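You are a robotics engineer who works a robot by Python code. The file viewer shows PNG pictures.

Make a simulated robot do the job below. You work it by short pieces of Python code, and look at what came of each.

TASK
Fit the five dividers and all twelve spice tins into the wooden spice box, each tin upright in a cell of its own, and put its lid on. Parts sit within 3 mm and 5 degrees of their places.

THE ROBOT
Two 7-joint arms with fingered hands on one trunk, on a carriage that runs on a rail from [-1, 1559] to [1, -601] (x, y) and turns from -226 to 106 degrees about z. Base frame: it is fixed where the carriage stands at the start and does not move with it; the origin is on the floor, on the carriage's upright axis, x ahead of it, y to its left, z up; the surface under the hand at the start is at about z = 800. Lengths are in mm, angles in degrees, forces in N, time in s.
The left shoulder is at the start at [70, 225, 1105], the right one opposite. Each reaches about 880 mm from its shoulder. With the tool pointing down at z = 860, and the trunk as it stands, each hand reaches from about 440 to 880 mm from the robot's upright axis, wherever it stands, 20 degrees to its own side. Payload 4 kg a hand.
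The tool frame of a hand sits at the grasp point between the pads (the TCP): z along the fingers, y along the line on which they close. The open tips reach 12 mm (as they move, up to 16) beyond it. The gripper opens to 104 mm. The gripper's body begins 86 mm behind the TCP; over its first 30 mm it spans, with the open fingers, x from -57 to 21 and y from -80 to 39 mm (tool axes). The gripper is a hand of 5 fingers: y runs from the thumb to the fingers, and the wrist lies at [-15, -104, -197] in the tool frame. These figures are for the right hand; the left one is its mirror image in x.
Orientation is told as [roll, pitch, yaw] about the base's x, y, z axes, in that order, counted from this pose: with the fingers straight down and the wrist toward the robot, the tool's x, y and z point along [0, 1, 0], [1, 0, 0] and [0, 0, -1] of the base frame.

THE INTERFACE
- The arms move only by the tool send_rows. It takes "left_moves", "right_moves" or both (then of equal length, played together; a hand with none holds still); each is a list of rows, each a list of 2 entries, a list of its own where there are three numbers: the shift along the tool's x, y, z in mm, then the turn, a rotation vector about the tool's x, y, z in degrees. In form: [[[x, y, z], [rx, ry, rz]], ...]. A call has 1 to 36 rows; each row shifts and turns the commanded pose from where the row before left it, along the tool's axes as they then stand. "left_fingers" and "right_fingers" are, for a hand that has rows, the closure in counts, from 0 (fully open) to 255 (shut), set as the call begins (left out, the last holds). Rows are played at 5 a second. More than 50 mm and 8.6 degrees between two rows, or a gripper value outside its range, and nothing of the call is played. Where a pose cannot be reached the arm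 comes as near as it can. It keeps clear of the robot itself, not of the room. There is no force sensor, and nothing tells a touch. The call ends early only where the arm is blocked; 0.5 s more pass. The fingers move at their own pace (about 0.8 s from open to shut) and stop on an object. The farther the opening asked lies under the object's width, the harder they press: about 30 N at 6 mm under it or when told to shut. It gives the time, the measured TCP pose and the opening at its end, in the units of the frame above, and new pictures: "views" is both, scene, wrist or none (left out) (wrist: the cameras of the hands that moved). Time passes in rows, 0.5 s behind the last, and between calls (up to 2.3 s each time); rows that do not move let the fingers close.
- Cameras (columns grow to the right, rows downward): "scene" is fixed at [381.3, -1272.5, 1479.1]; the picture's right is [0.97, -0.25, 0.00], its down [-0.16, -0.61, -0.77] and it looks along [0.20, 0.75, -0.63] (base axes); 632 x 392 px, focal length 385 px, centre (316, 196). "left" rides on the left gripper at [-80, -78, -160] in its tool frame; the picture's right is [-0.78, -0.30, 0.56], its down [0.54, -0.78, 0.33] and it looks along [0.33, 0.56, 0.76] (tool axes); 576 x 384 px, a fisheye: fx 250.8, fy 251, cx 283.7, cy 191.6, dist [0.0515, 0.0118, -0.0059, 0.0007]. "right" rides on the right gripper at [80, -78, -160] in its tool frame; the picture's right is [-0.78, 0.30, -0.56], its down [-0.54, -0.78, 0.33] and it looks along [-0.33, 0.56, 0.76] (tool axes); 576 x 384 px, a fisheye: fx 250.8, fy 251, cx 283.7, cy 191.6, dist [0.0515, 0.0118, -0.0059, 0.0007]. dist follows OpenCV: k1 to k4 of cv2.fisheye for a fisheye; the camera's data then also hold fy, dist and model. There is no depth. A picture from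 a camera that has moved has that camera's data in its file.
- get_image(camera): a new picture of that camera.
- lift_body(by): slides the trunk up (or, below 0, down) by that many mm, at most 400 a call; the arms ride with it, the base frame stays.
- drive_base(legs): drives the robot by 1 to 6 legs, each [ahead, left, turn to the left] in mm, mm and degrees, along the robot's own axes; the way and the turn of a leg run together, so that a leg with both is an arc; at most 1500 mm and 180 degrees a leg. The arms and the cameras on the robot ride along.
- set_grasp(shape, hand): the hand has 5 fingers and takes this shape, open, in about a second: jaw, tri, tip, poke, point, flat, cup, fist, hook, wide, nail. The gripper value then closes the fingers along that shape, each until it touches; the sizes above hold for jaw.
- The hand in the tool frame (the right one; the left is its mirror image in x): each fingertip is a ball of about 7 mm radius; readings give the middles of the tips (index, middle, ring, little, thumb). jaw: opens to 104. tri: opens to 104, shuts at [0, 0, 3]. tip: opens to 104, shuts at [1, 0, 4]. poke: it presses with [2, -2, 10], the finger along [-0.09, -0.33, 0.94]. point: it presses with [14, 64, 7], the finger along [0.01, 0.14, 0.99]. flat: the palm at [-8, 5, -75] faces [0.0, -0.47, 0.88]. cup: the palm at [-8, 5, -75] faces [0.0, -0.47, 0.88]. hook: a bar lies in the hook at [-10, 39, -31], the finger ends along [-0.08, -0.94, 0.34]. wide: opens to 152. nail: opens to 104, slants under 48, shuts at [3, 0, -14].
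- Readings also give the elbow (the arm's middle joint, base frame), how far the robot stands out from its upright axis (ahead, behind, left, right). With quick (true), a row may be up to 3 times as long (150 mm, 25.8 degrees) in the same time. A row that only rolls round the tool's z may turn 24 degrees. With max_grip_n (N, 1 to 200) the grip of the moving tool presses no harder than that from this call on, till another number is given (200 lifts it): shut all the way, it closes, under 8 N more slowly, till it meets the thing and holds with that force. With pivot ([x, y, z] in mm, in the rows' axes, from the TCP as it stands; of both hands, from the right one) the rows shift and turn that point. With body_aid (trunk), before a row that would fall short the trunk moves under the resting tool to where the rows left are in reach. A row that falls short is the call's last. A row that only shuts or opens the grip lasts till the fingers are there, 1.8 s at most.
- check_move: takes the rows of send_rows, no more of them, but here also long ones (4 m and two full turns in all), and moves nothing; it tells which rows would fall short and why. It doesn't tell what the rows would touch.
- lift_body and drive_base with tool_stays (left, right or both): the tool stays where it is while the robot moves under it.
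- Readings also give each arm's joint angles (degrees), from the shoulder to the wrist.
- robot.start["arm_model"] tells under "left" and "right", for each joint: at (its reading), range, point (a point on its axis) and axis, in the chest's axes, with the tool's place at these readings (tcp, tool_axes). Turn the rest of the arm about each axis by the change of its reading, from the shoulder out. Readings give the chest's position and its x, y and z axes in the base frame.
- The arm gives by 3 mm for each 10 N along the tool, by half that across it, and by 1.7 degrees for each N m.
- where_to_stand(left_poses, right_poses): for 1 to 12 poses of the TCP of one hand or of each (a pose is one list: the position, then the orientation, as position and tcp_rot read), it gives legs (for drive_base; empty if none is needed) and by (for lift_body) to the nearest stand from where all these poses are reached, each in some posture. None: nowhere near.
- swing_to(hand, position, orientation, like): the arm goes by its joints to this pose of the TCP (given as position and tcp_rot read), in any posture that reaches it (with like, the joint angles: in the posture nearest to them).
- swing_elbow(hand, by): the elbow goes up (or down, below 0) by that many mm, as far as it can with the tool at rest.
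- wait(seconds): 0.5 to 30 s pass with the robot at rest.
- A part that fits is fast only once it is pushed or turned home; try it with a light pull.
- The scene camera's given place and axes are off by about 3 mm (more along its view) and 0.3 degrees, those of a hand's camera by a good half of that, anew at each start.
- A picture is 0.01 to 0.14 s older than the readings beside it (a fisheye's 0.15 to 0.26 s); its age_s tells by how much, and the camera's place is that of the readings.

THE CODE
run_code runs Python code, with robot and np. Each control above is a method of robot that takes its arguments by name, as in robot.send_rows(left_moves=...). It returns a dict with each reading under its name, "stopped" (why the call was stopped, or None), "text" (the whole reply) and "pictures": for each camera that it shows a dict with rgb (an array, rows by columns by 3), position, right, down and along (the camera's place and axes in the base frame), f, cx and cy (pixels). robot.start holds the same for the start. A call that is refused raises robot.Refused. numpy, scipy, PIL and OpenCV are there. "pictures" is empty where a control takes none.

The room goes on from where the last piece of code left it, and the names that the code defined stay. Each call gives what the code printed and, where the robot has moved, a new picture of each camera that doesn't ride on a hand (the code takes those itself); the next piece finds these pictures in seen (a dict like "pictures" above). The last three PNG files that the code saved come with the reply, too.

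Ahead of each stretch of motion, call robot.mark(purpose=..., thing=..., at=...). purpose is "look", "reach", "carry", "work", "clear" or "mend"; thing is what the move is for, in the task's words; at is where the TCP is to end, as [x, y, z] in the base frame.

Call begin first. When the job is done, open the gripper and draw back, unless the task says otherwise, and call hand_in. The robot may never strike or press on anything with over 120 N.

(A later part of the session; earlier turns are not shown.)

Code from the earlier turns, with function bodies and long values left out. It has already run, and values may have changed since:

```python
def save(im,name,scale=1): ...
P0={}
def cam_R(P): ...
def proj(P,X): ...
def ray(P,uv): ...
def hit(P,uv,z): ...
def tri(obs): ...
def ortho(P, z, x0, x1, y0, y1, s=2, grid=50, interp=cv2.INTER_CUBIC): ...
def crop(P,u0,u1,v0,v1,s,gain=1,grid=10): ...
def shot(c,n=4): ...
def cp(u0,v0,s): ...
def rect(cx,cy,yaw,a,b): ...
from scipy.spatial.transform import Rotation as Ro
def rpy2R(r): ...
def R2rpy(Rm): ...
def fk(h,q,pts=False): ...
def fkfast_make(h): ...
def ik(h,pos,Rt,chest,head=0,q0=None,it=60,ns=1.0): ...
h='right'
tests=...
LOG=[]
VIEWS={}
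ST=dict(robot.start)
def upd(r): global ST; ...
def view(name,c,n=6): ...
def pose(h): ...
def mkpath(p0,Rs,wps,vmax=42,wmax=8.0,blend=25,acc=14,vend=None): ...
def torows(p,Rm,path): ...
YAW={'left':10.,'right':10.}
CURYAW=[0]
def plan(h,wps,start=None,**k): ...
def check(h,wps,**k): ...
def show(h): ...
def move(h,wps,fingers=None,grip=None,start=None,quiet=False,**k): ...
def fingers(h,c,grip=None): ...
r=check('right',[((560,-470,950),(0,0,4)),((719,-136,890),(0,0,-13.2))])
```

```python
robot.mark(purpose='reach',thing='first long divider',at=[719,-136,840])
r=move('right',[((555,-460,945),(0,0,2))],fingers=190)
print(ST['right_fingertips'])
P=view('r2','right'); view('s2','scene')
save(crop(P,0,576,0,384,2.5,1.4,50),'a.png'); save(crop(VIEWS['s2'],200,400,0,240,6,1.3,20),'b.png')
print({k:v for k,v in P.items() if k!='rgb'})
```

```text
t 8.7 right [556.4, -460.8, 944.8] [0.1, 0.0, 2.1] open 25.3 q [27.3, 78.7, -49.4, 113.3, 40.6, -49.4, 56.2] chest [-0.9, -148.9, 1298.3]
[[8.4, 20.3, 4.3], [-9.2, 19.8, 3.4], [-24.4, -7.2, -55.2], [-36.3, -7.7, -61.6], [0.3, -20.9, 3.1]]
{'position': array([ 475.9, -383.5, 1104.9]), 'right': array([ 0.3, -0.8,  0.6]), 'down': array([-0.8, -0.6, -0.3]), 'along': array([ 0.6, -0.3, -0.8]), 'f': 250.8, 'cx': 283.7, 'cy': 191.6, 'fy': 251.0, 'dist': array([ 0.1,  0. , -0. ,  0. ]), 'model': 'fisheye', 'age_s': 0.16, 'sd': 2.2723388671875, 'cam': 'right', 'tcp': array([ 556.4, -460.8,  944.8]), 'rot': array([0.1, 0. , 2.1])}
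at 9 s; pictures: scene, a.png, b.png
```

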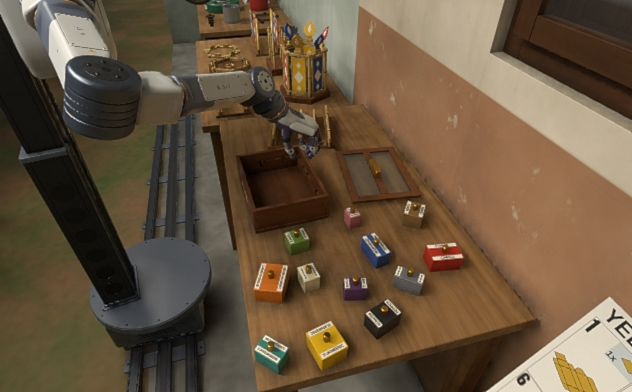

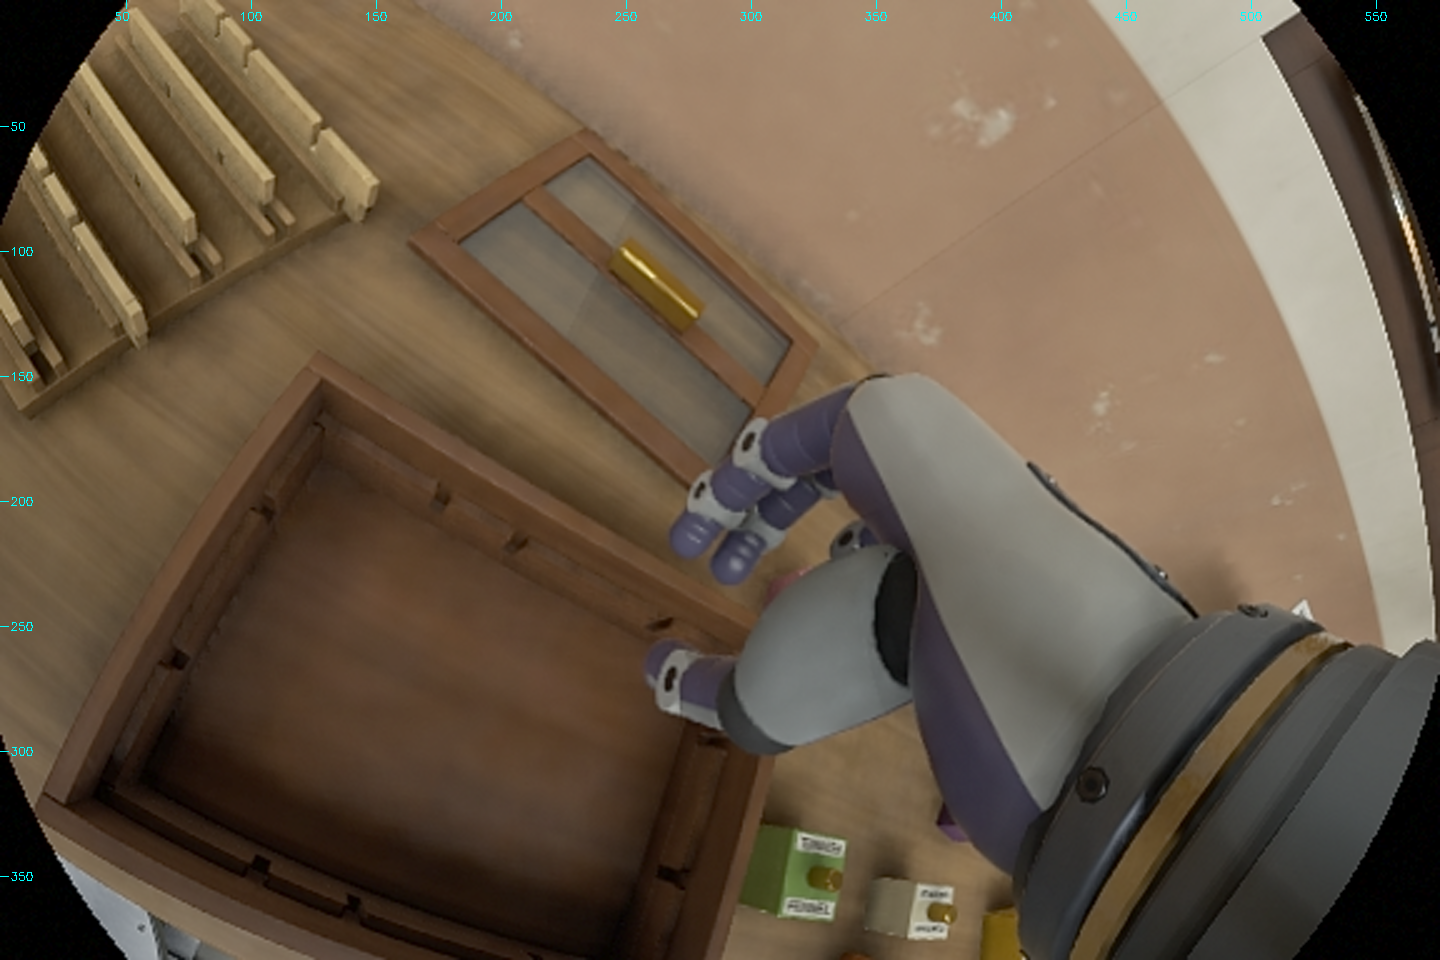

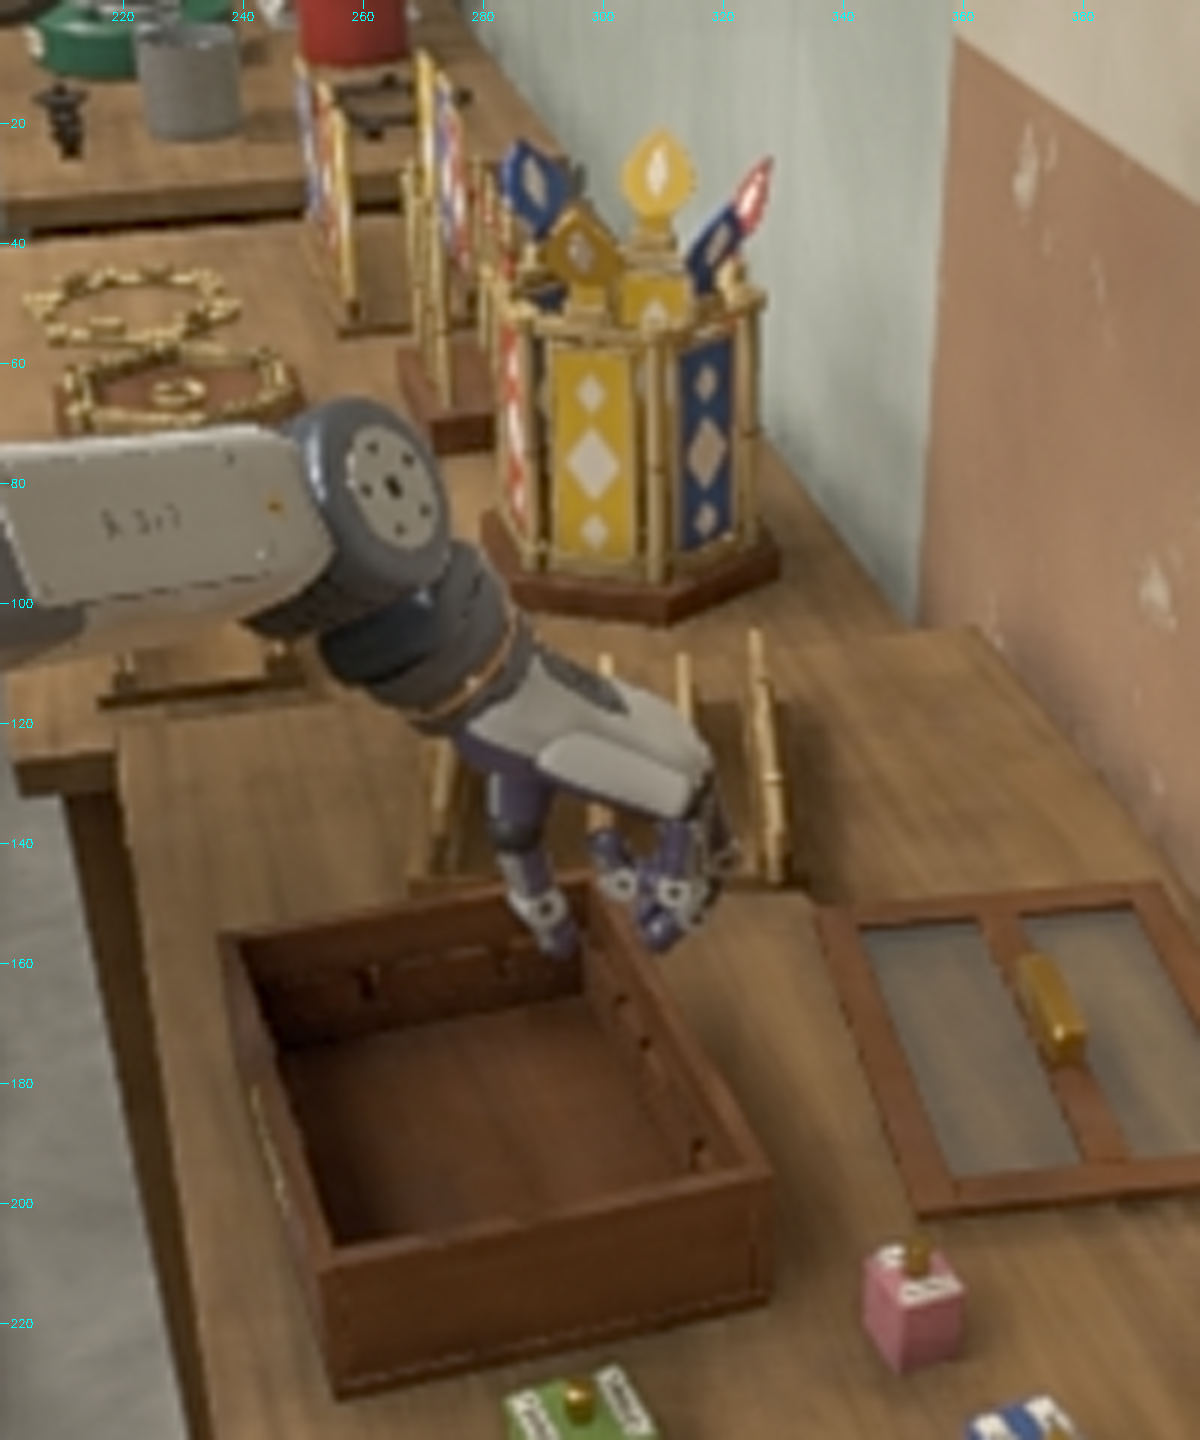

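```python
P=view('r2','right',16)
save(crop(P,85,225,135,235,10,2.0,10),'a.png'); save(crop(P,10,160,240,384,9,2.4,10),'b.png'); save(crop(P,0,160,0,170,8,1.3,10),'c.png')
```

```text
at 9 s; pictures: a.png, b.png, c.png
```

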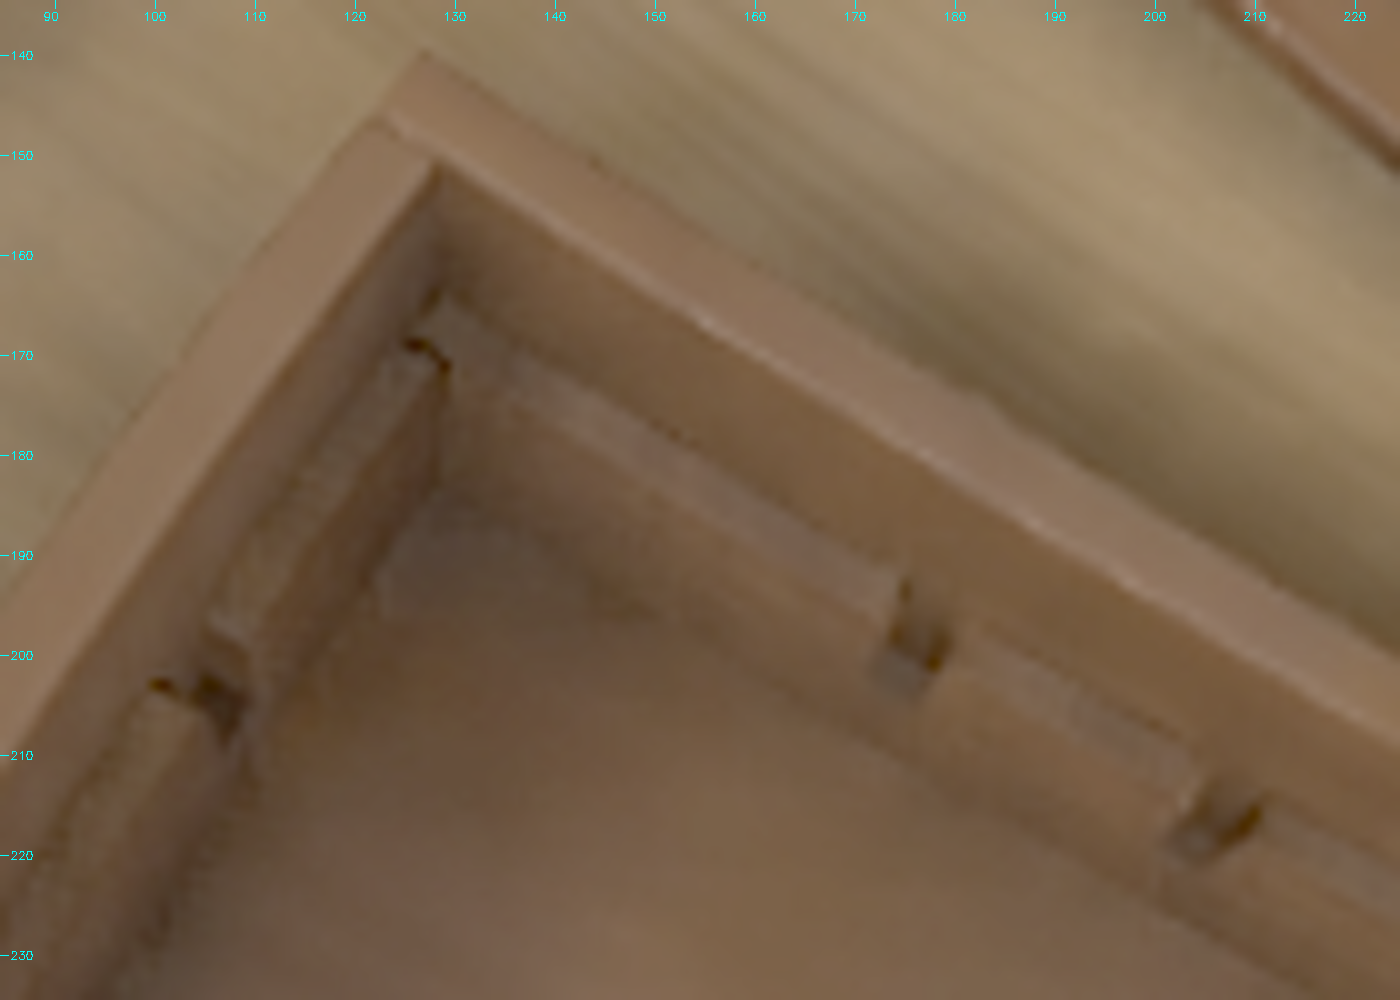

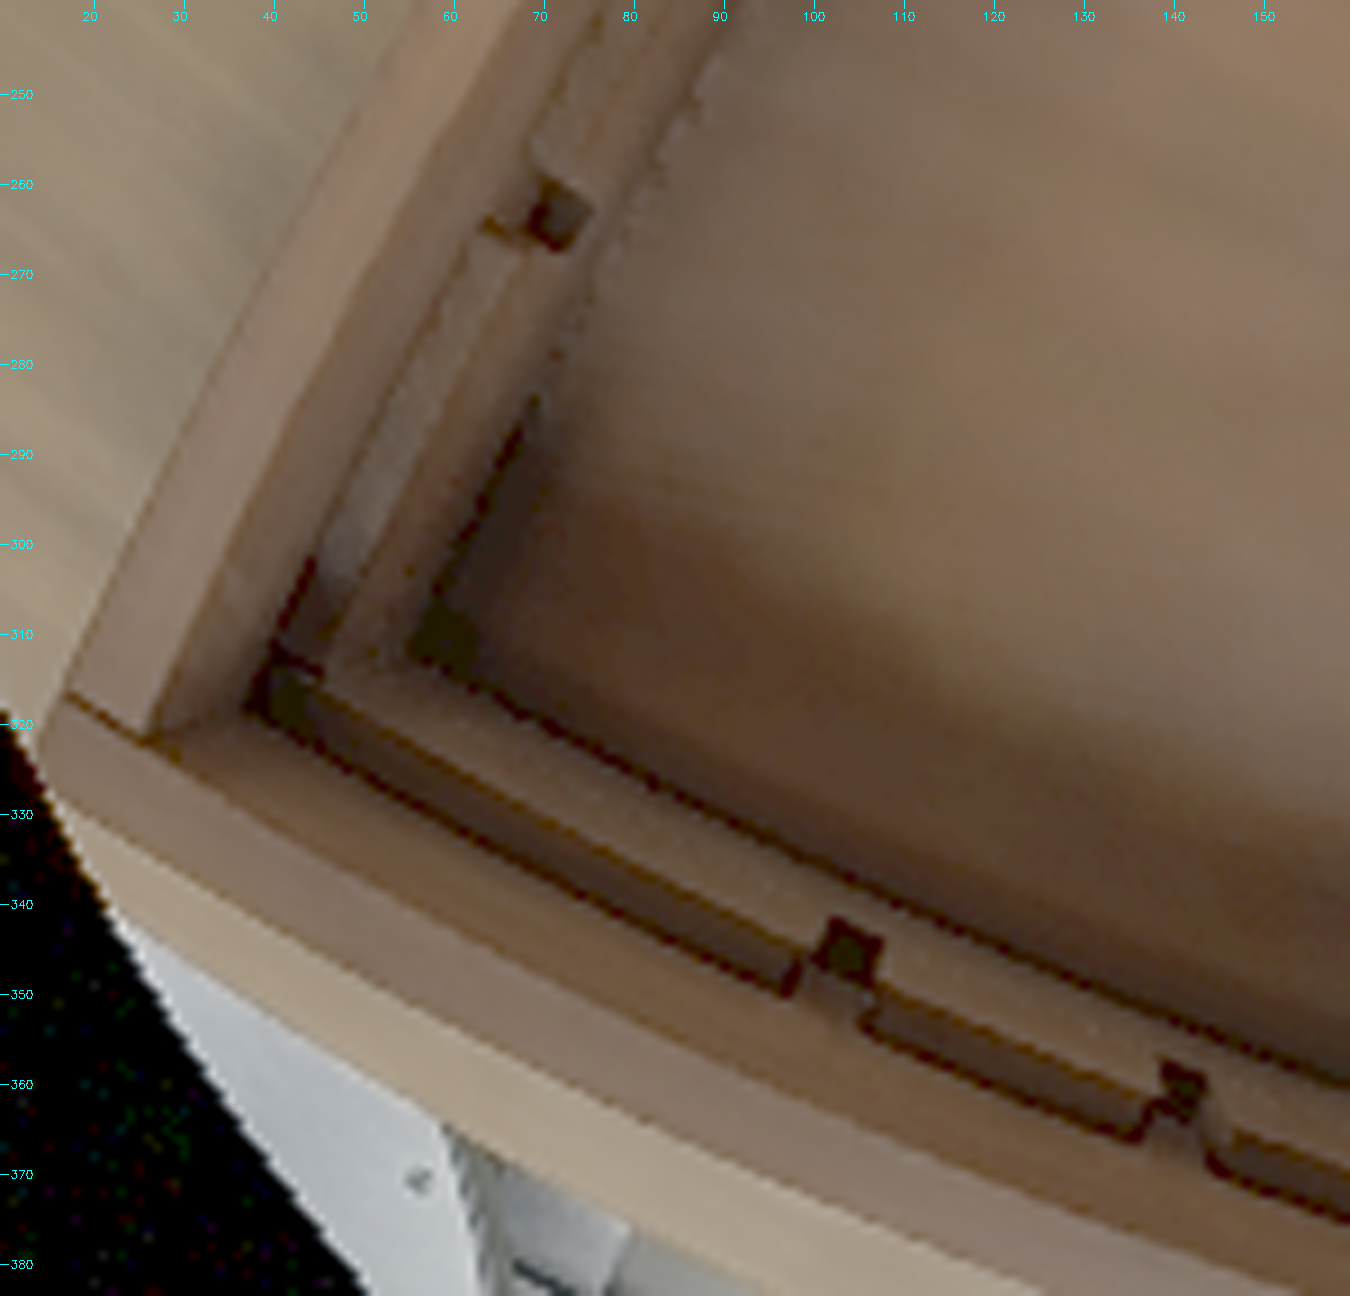

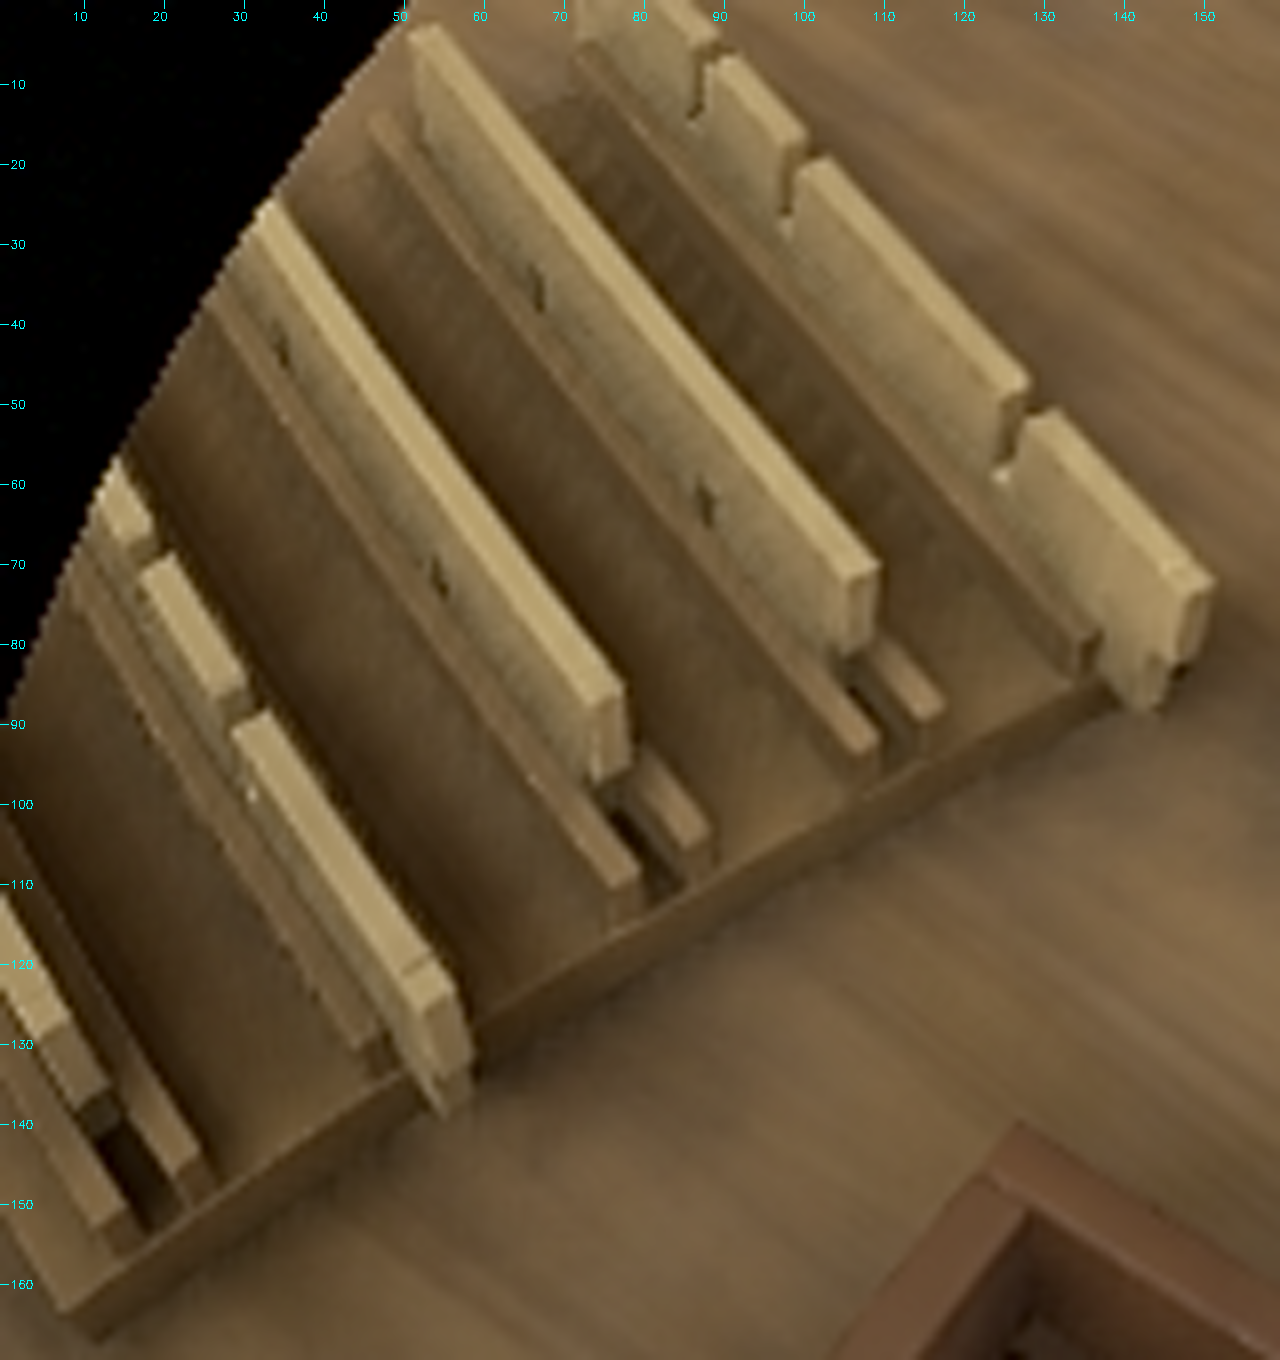

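```python
robot.mark(purpose='reach',thing='first long divider',at=[719,-136,840])
r=move('right',[((719,-136,885),(0,0,-13.2))],fingers=190)
P=view('r3','right',12); view('s3','scene'); view('l3','left')
save(crop(P,0,576,0,384,2.5,1.2,50),'a.png'); save(crop(VIEWS['l3'],250,576,100,384,4,1.2,50),'b.png')
for n,Q in VIEWS.items():
    if Q['cam']!='scene':
        Rt=rpy2R(Q['rot']); print(n,np.round(Rt.T@(Q['position']-Q['tcp']),2).tolist(),np.round(Ro.from_matrix(Rt.T@cam_R(Q)).as_rotvec(degrees=True),2).tolist())
```

```text
t 11.6 right [717.7, -135.5, 884.9] [0.0, 0.2, -13.4] open 25.3 q [53.2, 10.5, -58.2, 58.4, 13.9, -71.9, 67.4] chest [-1.0, -148.8, 1298.7]
l0 [-78.22, -78.22, -160.27] [-38.51, -38.37, -143.65]
r0 [80.16, -77.44, -159.8] [-38.63, 38.46, 143.57]
r1 [81.0, -78.25, -160.11] [-38.66, 38.57, 143.58]
l1 [-80.79, -75.64, -159.8] [-38.54, -38.48, -143.49]
r2 [80.48, -77.61, -159.96] [-38.5, 38.49, 143.6]
r3 [78.58, -78.49, -160.33] [-38.56, 38.68, 143.53]
l3 [-80.87, -75.76, -159.7] [-38.58, -38.48, -143.47]
at 12 s; pictures: scene, a.png, b.png
```

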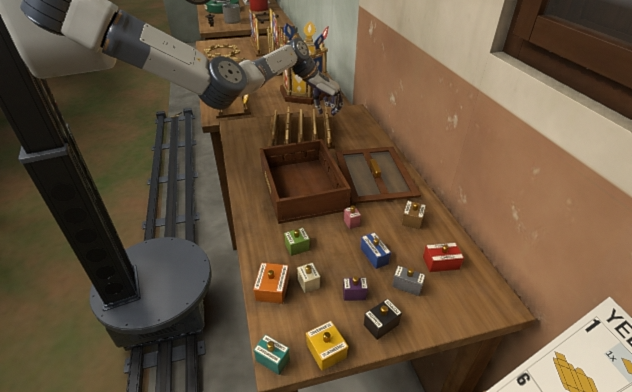

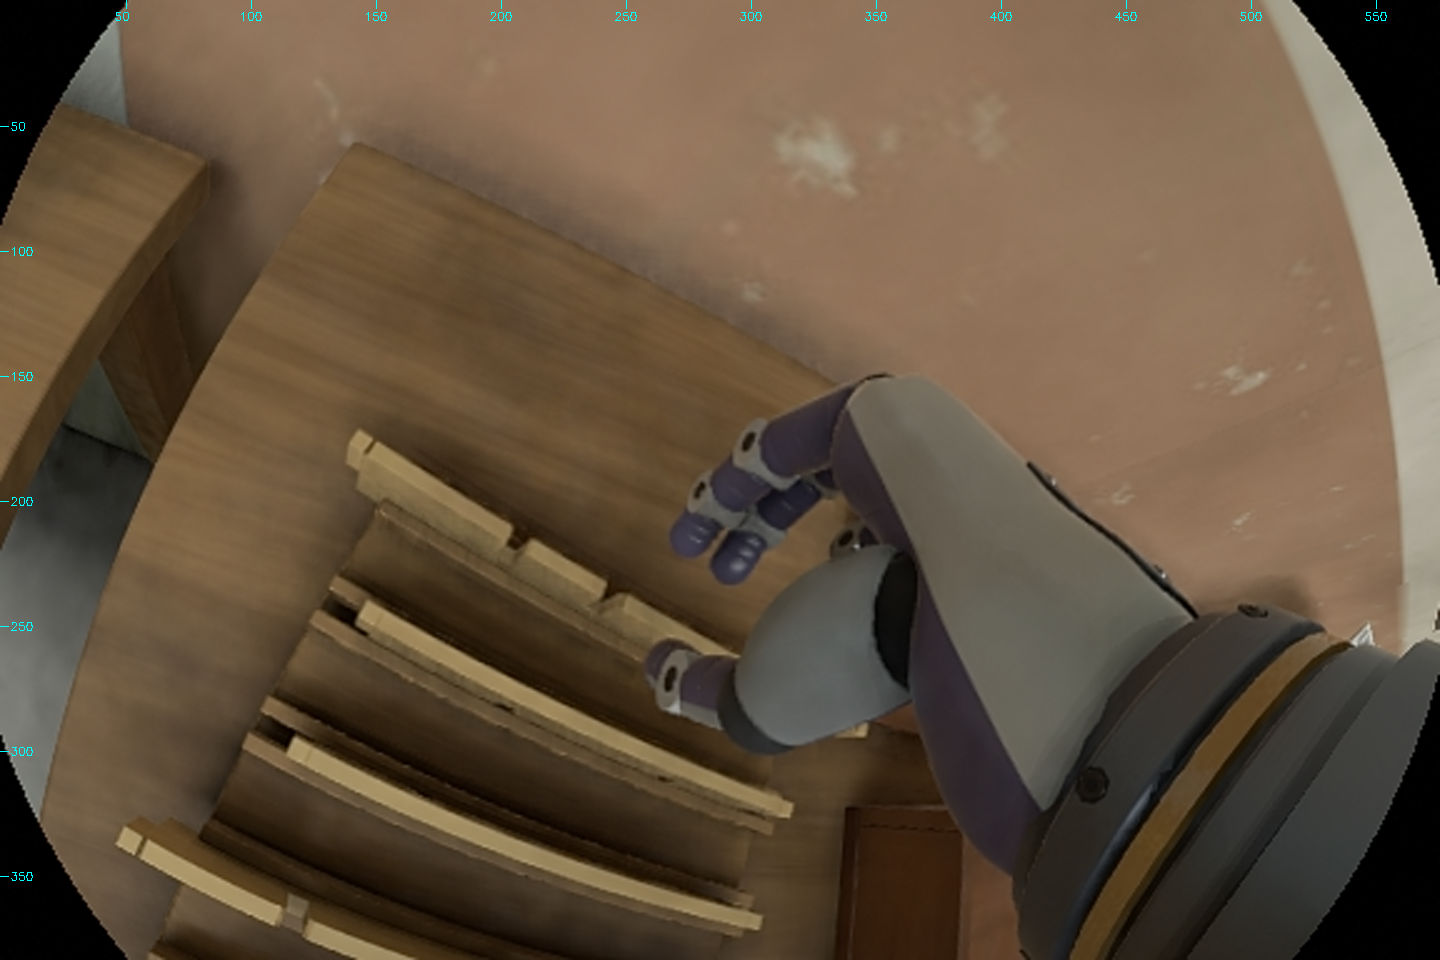

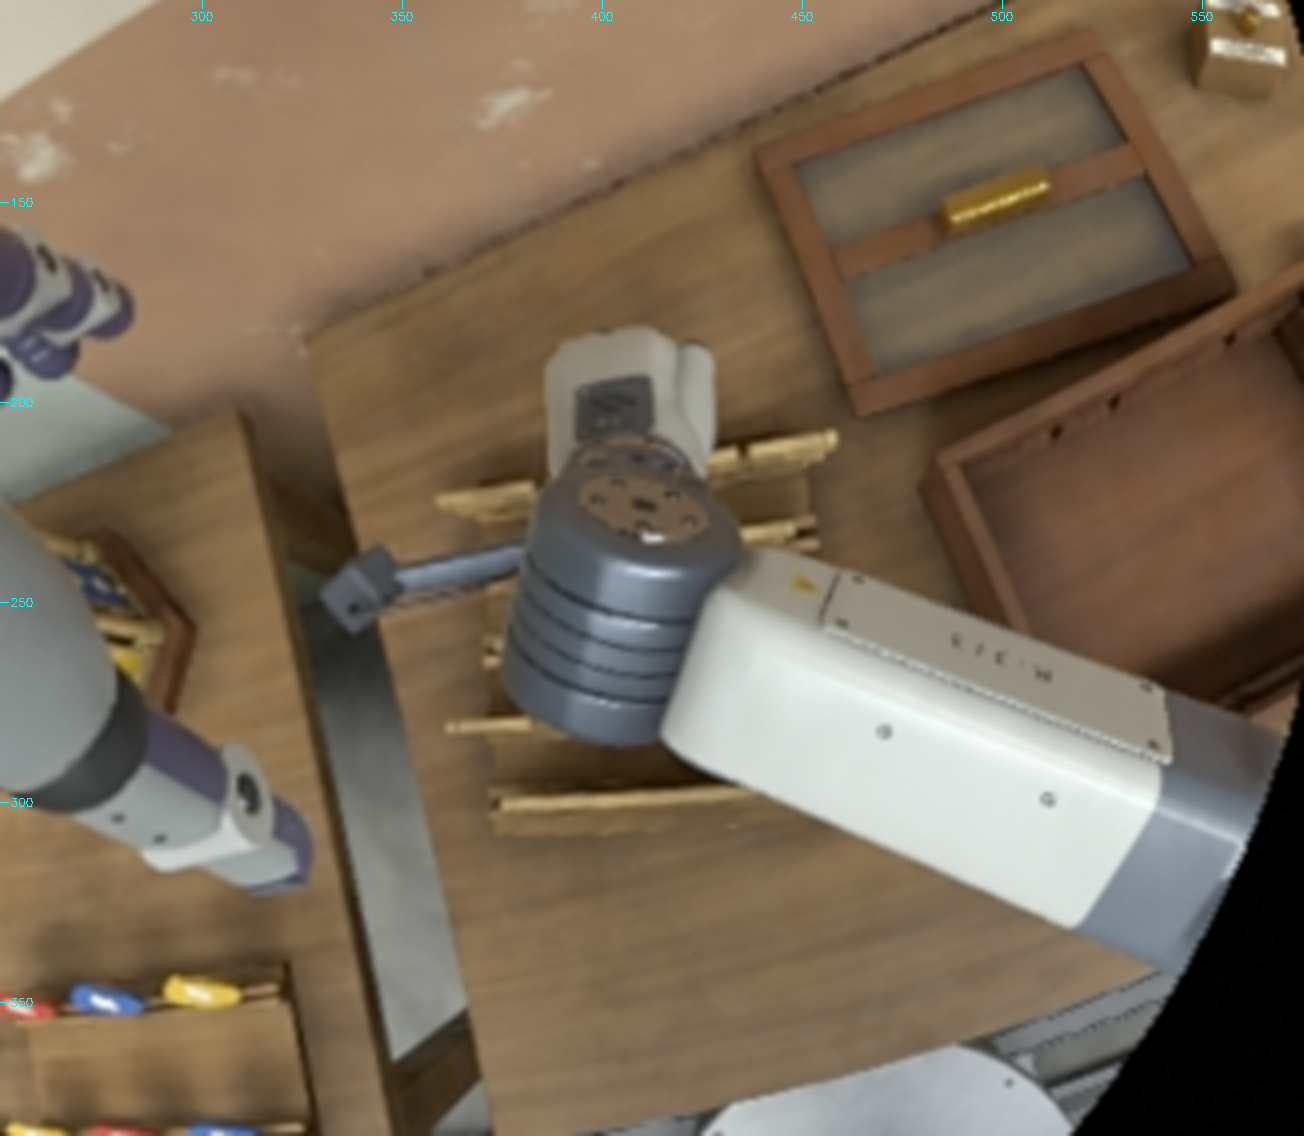

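```python
s1,s3=VIEWS['s1'],VIEWS['s3']
d=np.abs(s1['rgb'].astype(int)-s3['rgb'].astype(int)).max(2)
save(np.clip(d*4,0,255).astype(np.uint8),'a.png',2)
save(crop(s3,225,435,95,240,7,1.5,10),'b.png')
save(ortho(s3,872,350,950,-700,-200,2),'c.png')
print(LOG[-1]['right_elbow'],LOG[-2]['right_elbow'])
```

```text
[386.2, -356.0, 1105.5] [211.9, -674.2, 1232.7]
at 12 s; pictures: a.png, b.png, c.png
```

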